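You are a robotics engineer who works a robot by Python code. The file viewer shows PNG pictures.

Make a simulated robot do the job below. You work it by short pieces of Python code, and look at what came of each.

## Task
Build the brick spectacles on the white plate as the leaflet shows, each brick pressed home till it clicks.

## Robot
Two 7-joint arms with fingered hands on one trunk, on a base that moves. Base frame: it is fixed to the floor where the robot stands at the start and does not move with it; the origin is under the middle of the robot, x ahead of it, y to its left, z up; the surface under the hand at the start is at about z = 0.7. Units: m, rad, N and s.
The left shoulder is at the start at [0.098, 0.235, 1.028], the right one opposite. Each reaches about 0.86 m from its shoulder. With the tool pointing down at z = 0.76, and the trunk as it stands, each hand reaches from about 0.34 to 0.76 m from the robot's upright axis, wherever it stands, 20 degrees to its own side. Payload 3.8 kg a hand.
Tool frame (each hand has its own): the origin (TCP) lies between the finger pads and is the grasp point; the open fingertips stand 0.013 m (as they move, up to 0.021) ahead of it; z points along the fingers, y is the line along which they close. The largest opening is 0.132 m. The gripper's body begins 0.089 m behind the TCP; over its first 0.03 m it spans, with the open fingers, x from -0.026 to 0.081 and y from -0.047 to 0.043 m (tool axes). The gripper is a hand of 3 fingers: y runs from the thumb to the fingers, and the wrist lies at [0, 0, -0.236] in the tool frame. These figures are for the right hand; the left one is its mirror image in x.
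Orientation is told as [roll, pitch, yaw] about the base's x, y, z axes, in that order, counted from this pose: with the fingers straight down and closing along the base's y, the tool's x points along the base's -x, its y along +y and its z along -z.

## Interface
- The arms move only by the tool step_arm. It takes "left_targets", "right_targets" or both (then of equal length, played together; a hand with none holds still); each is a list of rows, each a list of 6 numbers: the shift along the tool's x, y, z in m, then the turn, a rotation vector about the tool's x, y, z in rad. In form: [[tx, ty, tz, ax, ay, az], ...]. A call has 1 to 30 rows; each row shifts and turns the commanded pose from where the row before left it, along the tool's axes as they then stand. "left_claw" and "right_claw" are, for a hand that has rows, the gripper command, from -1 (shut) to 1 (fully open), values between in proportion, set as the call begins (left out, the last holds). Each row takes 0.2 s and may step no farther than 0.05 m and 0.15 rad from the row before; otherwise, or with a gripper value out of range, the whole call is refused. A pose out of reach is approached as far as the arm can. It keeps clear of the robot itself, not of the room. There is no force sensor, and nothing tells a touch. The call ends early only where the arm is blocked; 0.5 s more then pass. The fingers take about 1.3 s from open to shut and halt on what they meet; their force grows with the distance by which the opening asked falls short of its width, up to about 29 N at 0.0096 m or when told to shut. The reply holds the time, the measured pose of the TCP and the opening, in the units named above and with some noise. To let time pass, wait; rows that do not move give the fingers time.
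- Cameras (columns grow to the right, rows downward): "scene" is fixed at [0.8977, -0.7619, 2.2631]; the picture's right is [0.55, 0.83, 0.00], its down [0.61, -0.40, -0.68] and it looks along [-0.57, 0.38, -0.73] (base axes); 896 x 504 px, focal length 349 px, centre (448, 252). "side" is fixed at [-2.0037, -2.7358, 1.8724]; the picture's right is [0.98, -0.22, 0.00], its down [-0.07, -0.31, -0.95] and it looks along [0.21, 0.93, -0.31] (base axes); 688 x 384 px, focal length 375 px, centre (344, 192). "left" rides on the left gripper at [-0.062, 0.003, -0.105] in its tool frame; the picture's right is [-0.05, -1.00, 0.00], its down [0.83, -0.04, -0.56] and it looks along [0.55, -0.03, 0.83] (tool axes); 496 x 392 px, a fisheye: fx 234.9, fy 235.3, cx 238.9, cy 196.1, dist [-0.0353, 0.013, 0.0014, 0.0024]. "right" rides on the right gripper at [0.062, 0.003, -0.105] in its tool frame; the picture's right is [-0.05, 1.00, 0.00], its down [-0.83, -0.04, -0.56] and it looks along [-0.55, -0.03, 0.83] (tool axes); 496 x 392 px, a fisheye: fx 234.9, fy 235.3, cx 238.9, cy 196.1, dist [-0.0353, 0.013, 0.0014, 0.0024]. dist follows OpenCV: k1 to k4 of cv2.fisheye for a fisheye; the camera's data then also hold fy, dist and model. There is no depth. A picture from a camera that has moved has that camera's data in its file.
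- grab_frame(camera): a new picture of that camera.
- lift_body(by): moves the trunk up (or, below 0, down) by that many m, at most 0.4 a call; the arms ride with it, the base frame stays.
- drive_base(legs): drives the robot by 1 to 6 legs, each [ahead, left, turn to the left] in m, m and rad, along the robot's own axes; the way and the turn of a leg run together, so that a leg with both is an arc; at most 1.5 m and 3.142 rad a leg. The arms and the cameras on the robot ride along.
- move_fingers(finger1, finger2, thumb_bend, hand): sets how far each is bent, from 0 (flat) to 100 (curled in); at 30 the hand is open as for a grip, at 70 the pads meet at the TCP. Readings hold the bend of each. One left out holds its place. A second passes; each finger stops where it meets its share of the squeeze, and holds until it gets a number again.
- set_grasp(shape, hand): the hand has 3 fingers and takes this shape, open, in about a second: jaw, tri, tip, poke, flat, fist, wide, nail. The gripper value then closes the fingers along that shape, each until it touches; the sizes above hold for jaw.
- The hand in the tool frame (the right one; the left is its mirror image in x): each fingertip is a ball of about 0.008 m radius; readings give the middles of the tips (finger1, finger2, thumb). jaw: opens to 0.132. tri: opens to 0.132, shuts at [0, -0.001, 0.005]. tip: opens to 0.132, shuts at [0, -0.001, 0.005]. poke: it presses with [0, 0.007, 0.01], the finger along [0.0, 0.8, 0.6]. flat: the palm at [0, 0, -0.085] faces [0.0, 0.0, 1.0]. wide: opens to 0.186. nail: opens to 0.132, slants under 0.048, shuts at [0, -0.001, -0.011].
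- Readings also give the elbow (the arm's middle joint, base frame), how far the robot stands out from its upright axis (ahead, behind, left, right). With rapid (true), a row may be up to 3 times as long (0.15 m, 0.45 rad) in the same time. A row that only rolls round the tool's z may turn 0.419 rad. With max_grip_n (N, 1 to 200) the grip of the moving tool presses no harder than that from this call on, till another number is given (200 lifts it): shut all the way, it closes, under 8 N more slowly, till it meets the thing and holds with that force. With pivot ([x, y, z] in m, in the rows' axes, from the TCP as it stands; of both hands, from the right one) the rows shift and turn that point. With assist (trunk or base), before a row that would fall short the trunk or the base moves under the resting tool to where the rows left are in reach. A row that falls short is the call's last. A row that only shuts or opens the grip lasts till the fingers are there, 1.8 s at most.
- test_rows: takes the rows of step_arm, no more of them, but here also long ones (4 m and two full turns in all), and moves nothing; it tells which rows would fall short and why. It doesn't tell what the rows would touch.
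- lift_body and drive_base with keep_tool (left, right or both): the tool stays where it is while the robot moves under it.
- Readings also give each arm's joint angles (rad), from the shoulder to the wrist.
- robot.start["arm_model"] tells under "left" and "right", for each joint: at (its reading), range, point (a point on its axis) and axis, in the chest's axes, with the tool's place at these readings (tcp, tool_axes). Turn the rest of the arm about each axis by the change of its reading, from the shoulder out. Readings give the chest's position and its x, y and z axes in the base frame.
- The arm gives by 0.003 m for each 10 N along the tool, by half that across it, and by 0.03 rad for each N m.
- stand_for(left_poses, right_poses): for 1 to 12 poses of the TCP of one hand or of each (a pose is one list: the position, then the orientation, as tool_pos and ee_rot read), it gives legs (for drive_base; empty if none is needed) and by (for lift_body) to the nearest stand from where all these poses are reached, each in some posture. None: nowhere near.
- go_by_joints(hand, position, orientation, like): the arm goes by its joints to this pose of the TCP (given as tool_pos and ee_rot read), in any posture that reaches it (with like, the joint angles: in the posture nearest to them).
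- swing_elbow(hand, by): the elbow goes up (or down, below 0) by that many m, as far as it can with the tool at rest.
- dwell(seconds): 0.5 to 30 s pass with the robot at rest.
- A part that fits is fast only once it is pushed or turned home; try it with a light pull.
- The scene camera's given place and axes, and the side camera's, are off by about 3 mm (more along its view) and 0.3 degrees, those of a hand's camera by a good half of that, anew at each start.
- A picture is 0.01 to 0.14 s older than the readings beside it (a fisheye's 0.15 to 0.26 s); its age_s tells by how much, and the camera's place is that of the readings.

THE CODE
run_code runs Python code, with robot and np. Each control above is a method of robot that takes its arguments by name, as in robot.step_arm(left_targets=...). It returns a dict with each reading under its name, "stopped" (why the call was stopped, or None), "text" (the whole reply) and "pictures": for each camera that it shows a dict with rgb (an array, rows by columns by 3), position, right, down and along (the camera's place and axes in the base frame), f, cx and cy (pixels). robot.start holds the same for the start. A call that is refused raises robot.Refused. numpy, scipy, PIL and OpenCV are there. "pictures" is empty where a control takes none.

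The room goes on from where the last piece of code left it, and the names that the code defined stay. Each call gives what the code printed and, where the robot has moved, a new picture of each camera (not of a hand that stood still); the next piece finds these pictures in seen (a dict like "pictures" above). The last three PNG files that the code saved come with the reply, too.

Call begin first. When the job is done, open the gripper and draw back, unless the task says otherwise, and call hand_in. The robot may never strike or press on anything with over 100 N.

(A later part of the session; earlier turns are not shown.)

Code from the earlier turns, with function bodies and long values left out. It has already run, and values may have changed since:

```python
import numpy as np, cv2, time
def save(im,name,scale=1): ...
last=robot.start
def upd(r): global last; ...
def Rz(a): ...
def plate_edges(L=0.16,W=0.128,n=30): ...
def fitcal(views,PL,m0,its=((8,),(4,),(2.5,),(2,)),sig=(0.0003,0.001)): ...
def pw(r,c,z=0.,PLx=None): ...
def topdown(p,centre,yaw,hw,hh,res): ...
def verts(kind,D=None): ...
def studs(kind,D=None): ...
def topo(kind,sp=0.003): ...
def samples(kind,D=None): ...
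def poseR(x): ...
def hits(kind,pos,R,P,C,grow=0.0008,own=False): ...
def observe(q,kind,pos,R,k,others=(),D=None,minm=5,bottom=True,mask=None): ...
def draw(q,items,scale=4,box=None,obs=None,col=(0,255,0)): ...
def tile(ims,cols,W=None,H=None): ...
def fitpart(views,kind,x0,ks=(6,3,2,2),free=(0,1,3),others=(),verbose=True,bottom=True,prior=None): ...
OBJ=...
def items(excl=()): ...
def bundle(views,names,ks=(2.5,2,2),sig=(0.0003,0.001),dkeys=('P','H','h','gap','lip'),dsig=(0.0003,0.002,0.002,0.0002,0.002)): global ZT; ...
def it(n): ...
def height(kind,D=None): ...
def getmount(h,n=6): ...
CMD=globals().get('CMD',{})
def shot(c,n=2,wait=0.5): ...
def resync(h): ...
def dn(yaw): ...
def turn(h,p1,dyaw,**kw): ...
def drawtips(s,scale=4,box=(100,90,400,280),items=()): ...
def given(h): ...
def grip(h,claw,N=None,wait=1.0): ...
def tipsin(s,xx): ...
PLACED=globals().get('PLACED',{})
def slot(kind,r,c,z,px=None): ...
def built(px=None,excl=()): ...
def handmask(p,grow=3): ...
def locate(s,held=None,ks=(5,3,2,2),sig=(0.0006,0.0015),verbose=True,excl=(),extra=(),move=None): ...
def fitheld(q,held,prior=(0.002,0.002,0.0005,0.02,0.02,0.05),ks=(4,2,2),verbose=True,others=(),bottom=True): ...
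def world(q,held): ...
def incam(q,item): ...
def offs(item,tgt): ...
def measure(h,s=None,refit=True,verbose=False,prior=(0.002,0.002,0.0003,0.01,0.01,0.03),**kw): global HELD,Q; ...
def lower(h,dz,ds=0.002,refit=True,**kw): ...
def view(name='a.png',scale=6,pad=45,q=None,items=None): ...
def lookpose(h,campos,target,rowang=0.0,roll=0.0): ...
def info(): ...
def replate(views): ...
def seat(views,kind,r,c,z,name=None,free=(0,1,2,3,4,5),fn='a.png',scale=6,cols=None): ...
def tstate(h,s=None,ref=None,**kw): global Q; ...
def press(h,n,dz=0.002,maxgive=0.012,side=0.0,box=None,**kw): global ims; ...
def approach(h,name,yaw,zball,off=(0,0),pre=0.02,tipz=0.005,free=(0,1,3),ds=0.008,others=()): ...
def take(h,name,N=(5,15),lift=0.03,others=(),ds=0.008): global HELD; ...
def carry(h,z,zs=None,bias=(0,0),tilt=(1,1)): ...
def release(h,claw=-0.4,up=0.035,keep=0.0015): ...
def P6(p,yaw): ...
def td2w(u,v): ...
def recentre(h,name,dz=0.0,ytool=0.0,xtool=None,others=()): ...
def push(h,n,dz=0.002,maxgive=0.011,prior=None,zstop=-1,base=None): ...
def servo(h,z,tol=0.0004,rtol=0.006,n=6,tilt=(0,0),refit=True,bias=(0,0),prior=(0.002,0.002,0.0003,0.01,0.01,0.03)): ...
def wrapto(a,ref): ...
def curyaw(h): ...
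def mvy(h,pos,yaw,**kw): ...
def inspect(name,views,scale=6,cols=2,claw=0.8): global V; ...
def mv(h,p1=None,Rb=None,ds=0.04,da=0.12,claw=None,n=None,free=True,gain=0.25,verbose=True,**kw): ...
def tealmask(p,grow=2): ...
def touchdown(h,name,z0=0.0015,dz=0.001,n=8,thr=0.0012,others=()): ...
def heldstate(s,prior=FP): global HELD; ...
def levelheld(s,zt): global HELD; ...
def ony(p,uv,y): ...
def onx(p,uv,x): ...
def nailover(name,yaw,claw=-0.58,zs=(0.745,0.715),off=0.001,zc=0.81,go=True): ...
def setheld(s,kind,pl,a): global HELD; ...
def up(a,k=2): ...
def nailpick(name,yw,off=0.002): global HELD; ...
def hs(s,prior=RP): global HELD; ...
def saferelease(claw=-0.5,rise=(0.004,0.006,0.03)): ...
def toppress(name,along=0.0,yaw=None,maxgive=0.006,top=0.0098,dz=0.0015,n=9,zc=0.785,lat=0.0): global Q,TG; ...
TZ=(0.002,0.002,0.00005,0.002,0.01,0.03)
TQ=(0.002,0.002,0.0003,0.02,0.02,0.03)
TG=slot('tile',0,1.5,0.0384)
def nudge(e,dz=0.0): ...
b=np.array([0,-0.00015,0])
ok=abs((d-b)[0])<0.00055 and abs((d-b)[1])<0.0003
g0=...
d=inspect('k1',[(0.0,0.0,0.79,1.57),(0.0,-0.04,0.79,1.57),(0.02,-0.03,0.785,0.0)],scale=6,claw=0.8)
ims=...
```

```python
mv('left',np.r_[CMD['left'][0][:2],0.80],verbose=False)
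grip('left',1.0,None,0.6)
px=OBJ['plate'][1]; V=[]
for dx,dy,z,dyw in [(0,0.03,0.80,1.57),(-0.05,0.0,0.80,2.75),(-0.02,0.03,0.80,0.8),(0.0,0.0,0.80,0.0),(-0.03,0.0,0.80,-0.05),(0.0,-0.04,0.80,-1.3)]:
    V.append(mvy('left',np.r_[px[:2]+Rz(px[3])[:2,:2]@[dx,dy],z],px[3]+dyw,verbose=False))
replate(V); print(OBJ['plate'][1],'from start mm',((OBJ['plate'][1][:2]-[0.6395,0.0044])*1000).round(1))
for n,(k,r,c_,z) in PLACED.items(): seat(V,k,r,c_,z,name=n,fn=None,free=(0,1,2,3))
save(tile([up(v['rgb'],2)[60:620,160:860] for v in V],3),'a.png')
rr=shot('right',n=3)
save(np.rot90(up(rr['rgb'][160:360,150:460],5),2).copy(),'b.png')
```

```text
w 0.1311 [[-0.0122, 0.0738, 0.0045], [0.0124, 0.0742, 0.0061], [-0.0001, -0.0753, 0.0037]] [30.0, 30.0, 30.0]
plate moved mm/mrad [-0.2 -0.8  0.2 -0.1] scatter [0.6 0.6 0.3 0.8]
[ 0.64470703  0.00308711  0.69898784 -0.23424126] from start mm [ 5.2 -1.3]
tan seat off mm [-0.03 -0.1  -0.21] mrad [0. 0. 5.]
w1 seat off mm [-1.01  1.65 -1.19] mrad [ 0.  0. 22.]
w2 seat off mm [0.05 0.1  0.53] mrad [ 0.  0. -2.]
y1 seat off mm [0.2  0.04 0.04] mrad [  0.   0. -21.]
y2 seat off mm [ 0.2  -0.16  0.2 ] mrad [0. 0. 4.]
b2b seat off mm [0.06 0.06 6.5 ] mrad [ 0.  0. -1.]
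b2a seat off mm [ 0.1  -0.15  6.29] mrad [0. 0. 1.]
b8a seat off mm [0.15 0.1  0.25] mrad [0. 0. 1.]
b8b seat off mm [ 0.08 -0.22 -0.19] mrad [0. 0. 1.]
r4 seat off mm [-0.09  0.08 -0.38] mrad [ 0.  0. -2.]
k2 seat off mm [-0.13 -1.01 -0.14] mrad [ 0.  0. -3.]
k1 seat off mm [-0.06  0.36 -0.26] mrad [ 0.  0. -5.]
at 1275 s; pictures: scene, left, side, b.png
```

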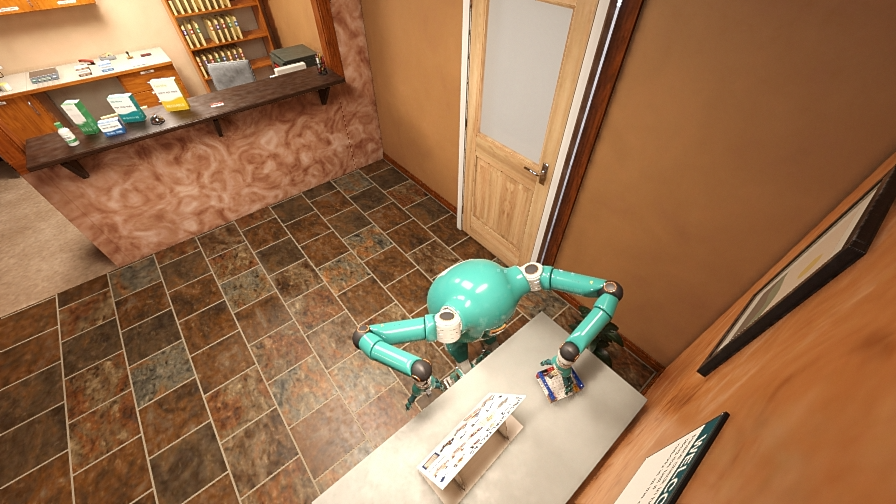

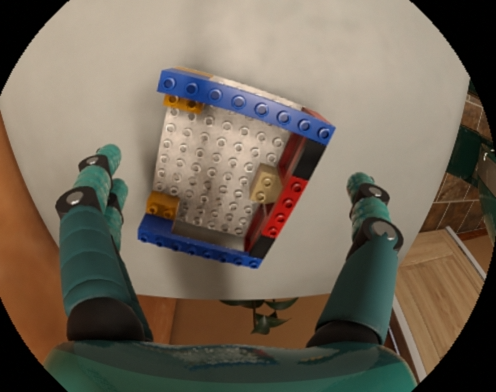

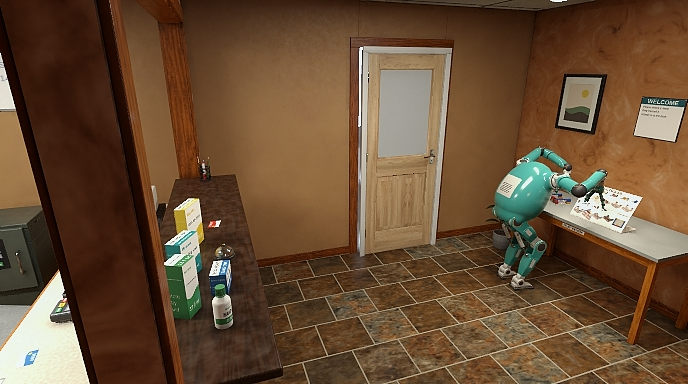

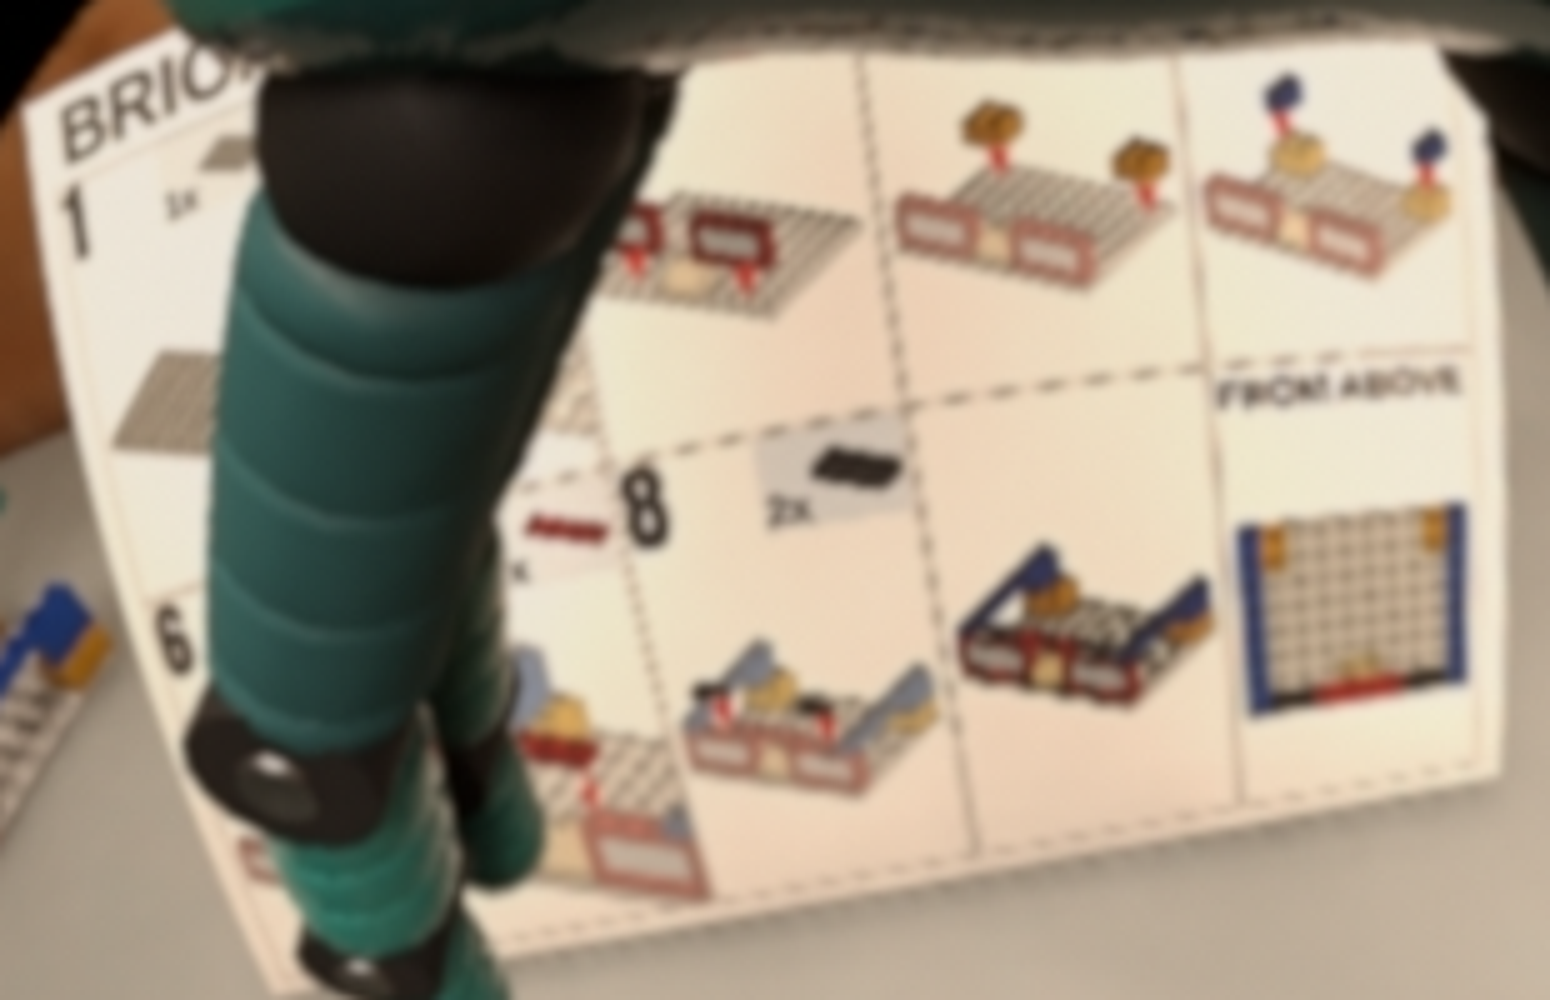

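```python
px=OBJ['plate'][1]; Rp=Rz(px[3]); W=[]
def goview(dx,dy,z,dyw):
    mv('left',np.r_[CMD['left'][0][:2],0.81],verbose=False)
    p=np.r_[px[:2]+Rp[:2,:2]@[dx,dy],0.81]
    mvy('left',p,px[3]+dyw,verbose=False)
    return mv('left',np.r_[p[:2],z],ds=0.02,verbose=False)
grip('left',0.6,None,0.5)
W.append(goview(0.0,0.105,0.765,1.57))   # from the left
W.append(goview(-0.095,0.0,0.775,2.85))  # from the front
W.append(goview(0.095,0.0,0.775,0.0))    # from the back
W.append(goview(0.0,-0.085,0.785,-1.45)) # from the right
mv('left',np.r_[CMD['left'][0][:2],0.82],verbose=False)
ims=[]
for v in W:
    q=locate(v,None,ks=(4,2,2),verbose=False); ims.append(up(v['rgb'],3)[130*3:350*3,90*3:400*3])
save(tile(ims,2),'a.png')
save(tile([draw(locate(v,None,ks=(4,2,2),verbose=False),[slot(*PLACED[n]) for n in ('b2a','b2b','y1','y2','w1','w2')],3,(90,130,400,350)) for v in W],2),'b.png')
```

```text
w 0.1052 [[-0.0122, 0.0612, 0.0049], [0.0117, 0.0612, 0.0043], [-0.0004, -0.0618, 0.0041]] [38.0, 38.0, 39.0]
at 1308 s; pictures: scene, left, side, a.png, b.png
```

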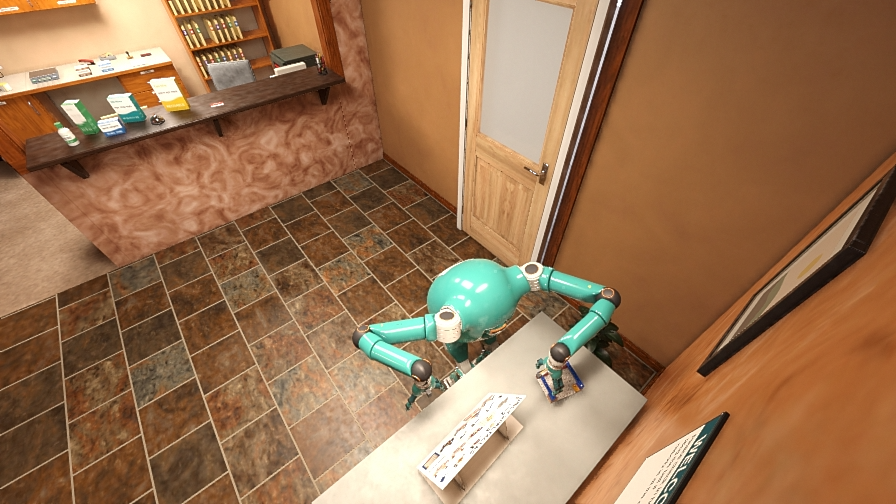

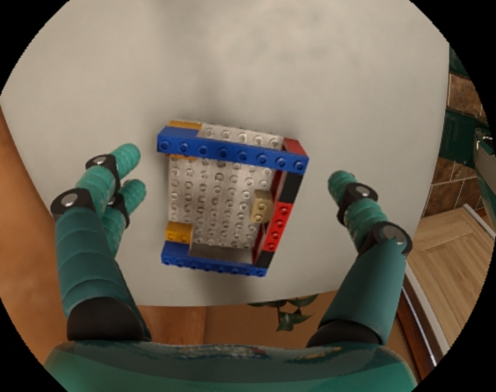

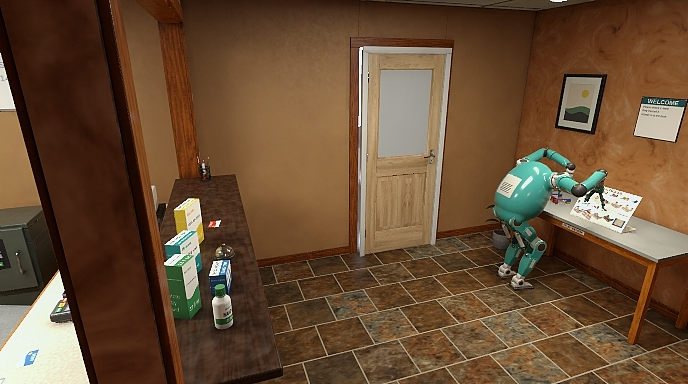

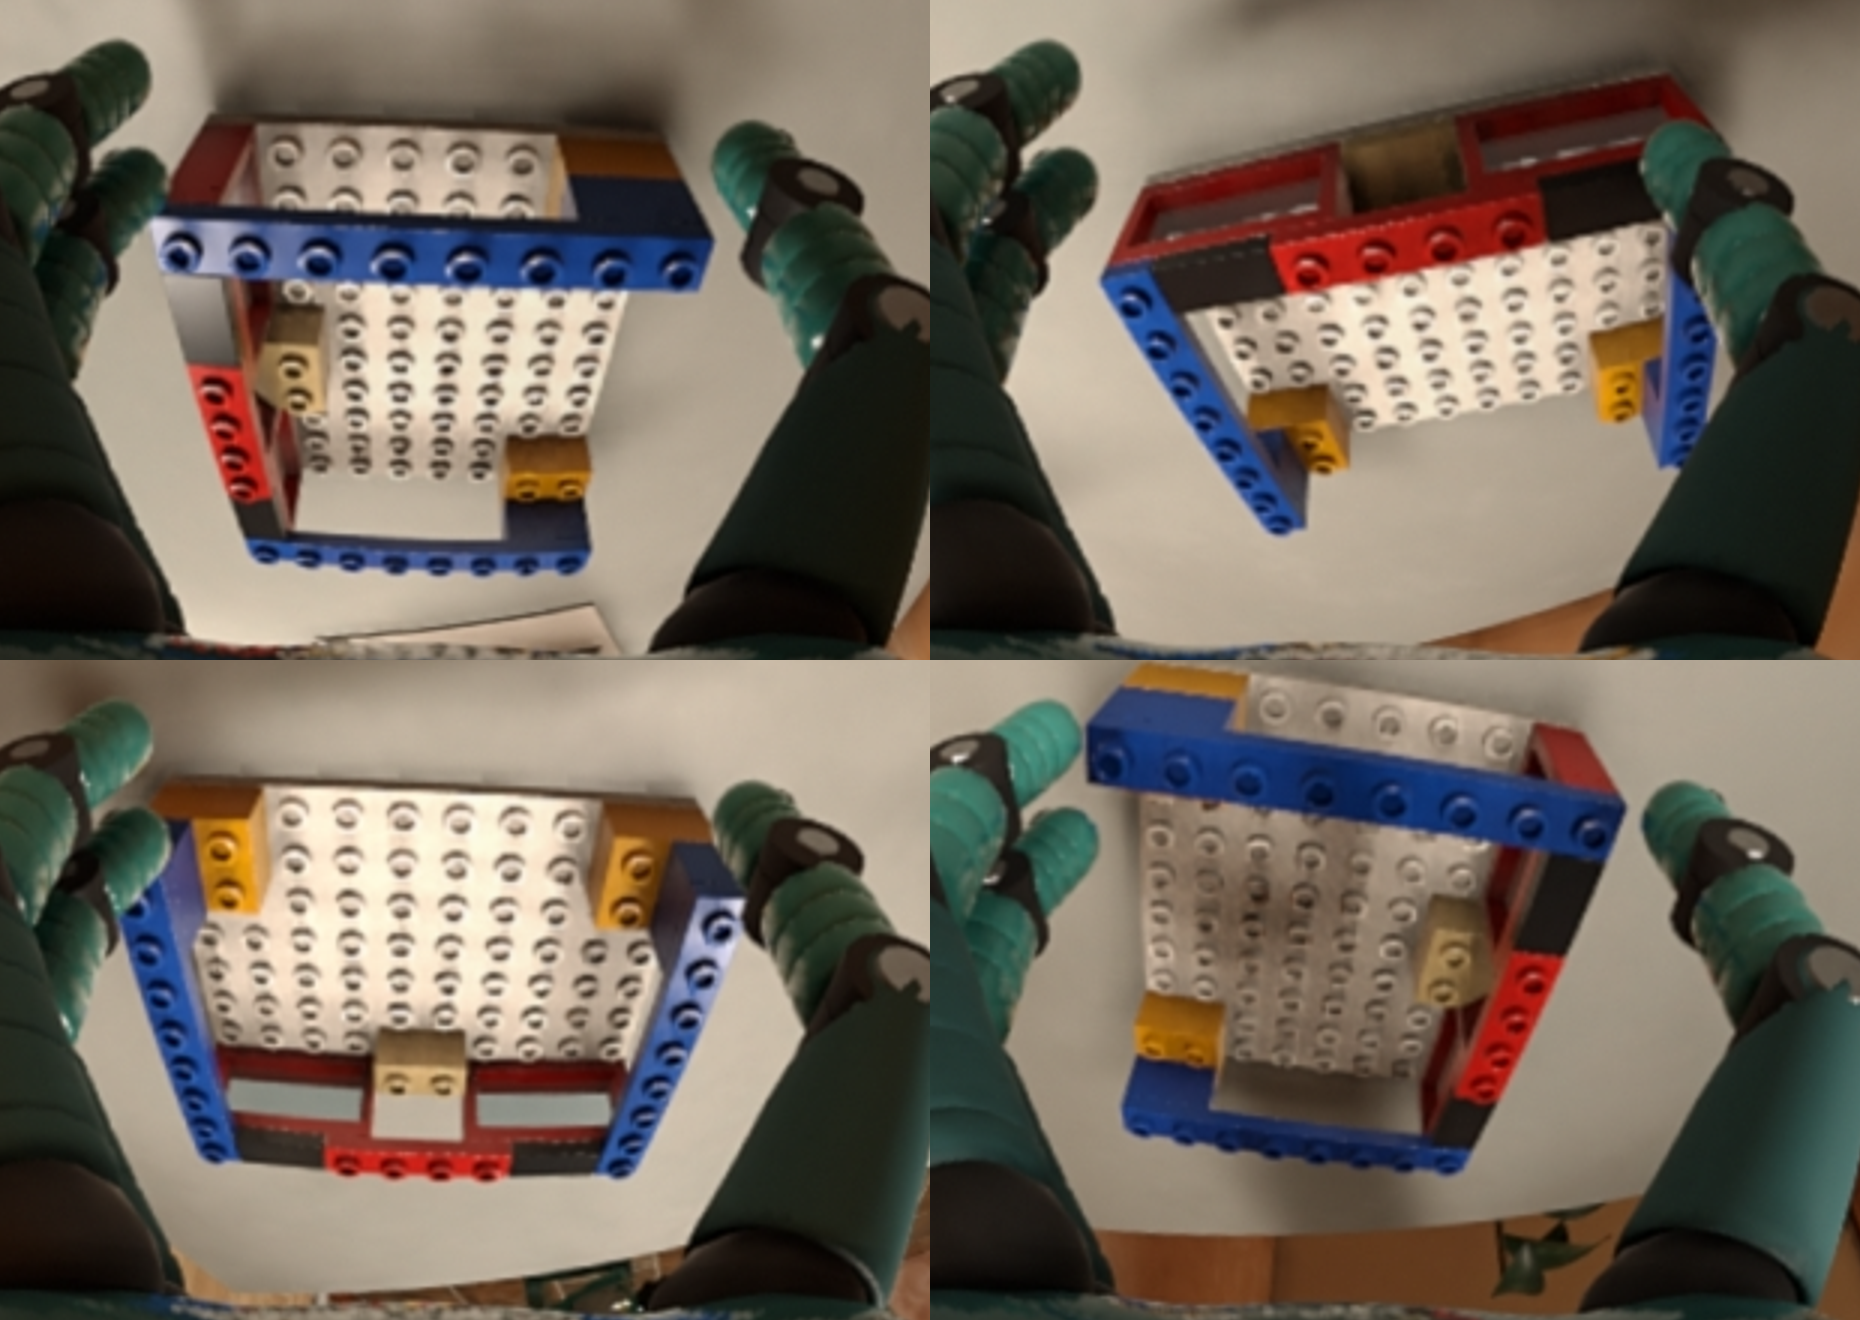

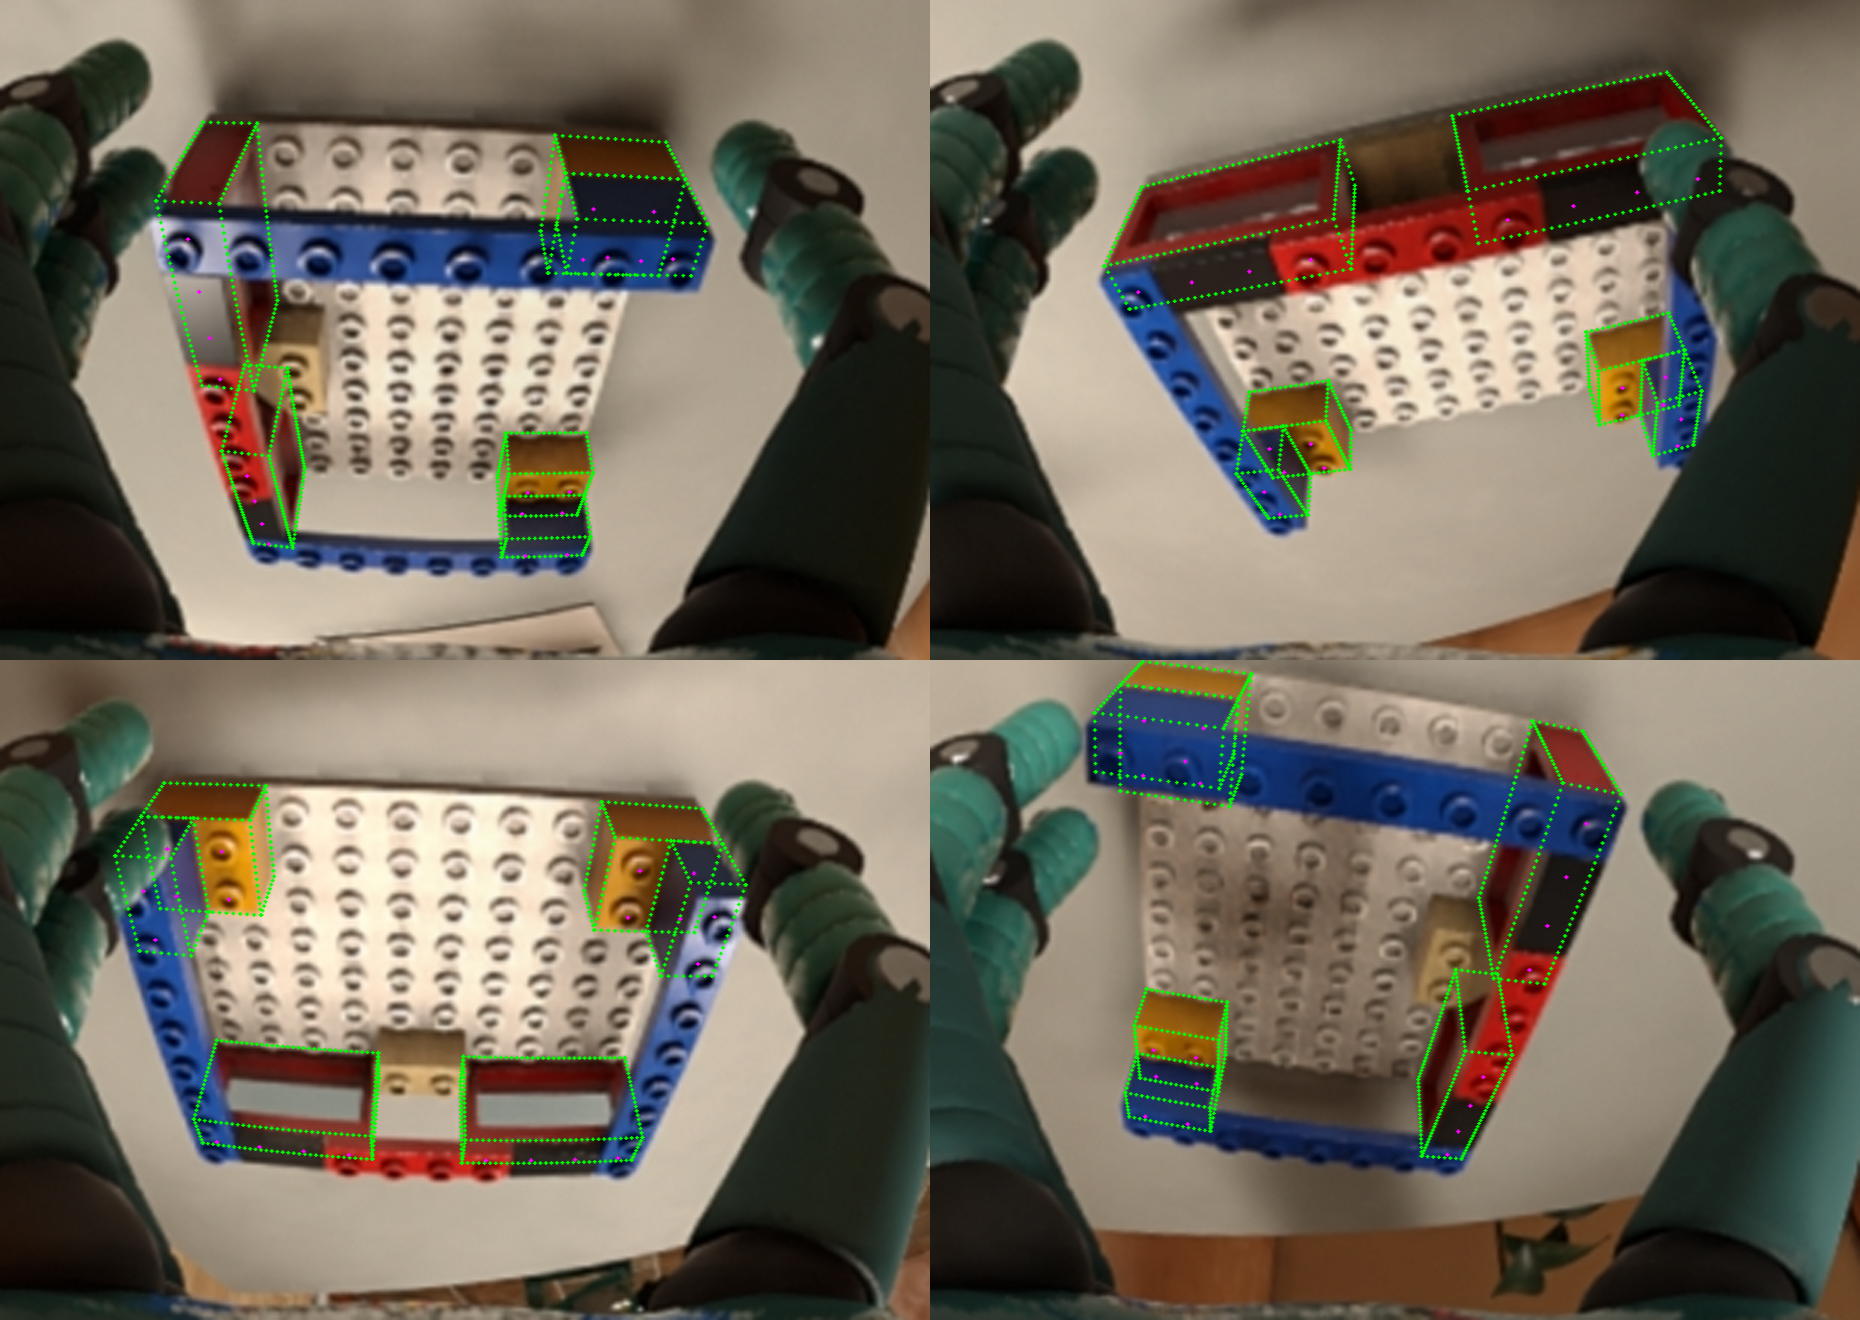

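```python
mv('left',np.r_[CMD['left'][0][:2],0.87],verbose=False)
s=mvy('left',[0.58,0.14,0.89],0.2,claw=1.0)
upd(robot.dwell(seconds=2.0)); s=shot('left')
replate([s]); print(OBJ['plate'][1])
print(last['left_width'],last['right_width'],last['left_elbow'],last['right_tool_pos'])
```

```text
left at [0.5803 0.142  0.8903] yaw 0.198 err mm [0.3 2.  0.3] mrad [-2. -4. -2.] w 0.132
plate moved mm/mrad [1.2 1.4 0.8 1. ] scatter [0. 0. 0. 0.]
[ 0.64587677  0.00453565  0.69898784 -0.23319351]
0.132 0.131 [0.4067, 0.3872, 1.1427] [0.4288, -0.5584, 0.8995]
at 1315 s; pictures: scene, left, side
```

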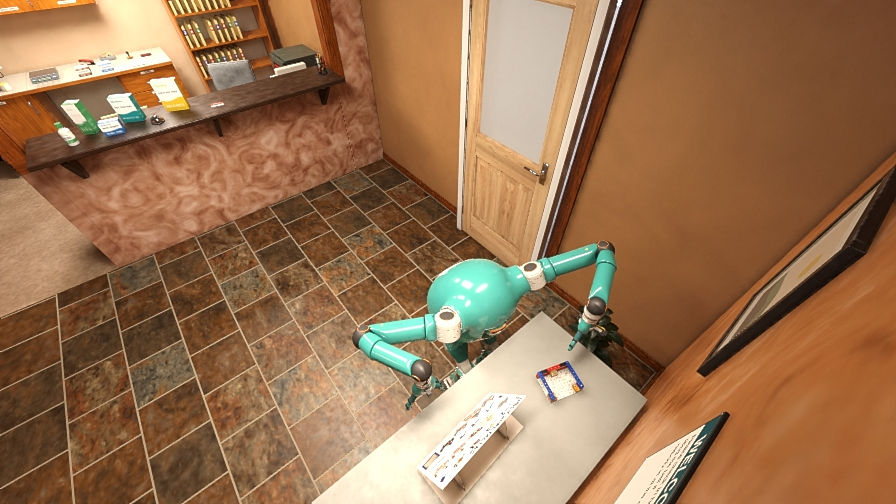

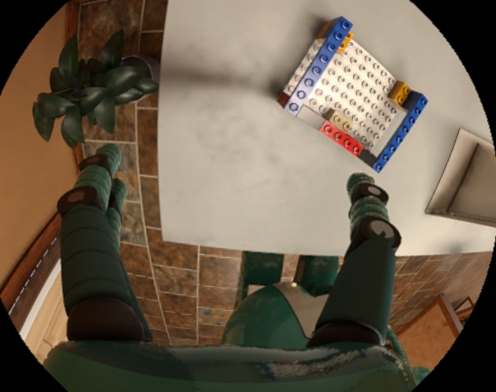

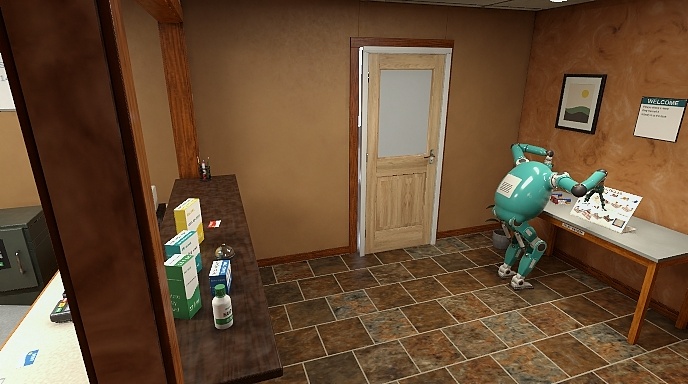

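Request:
hand_in()

```text
Handed in.
```

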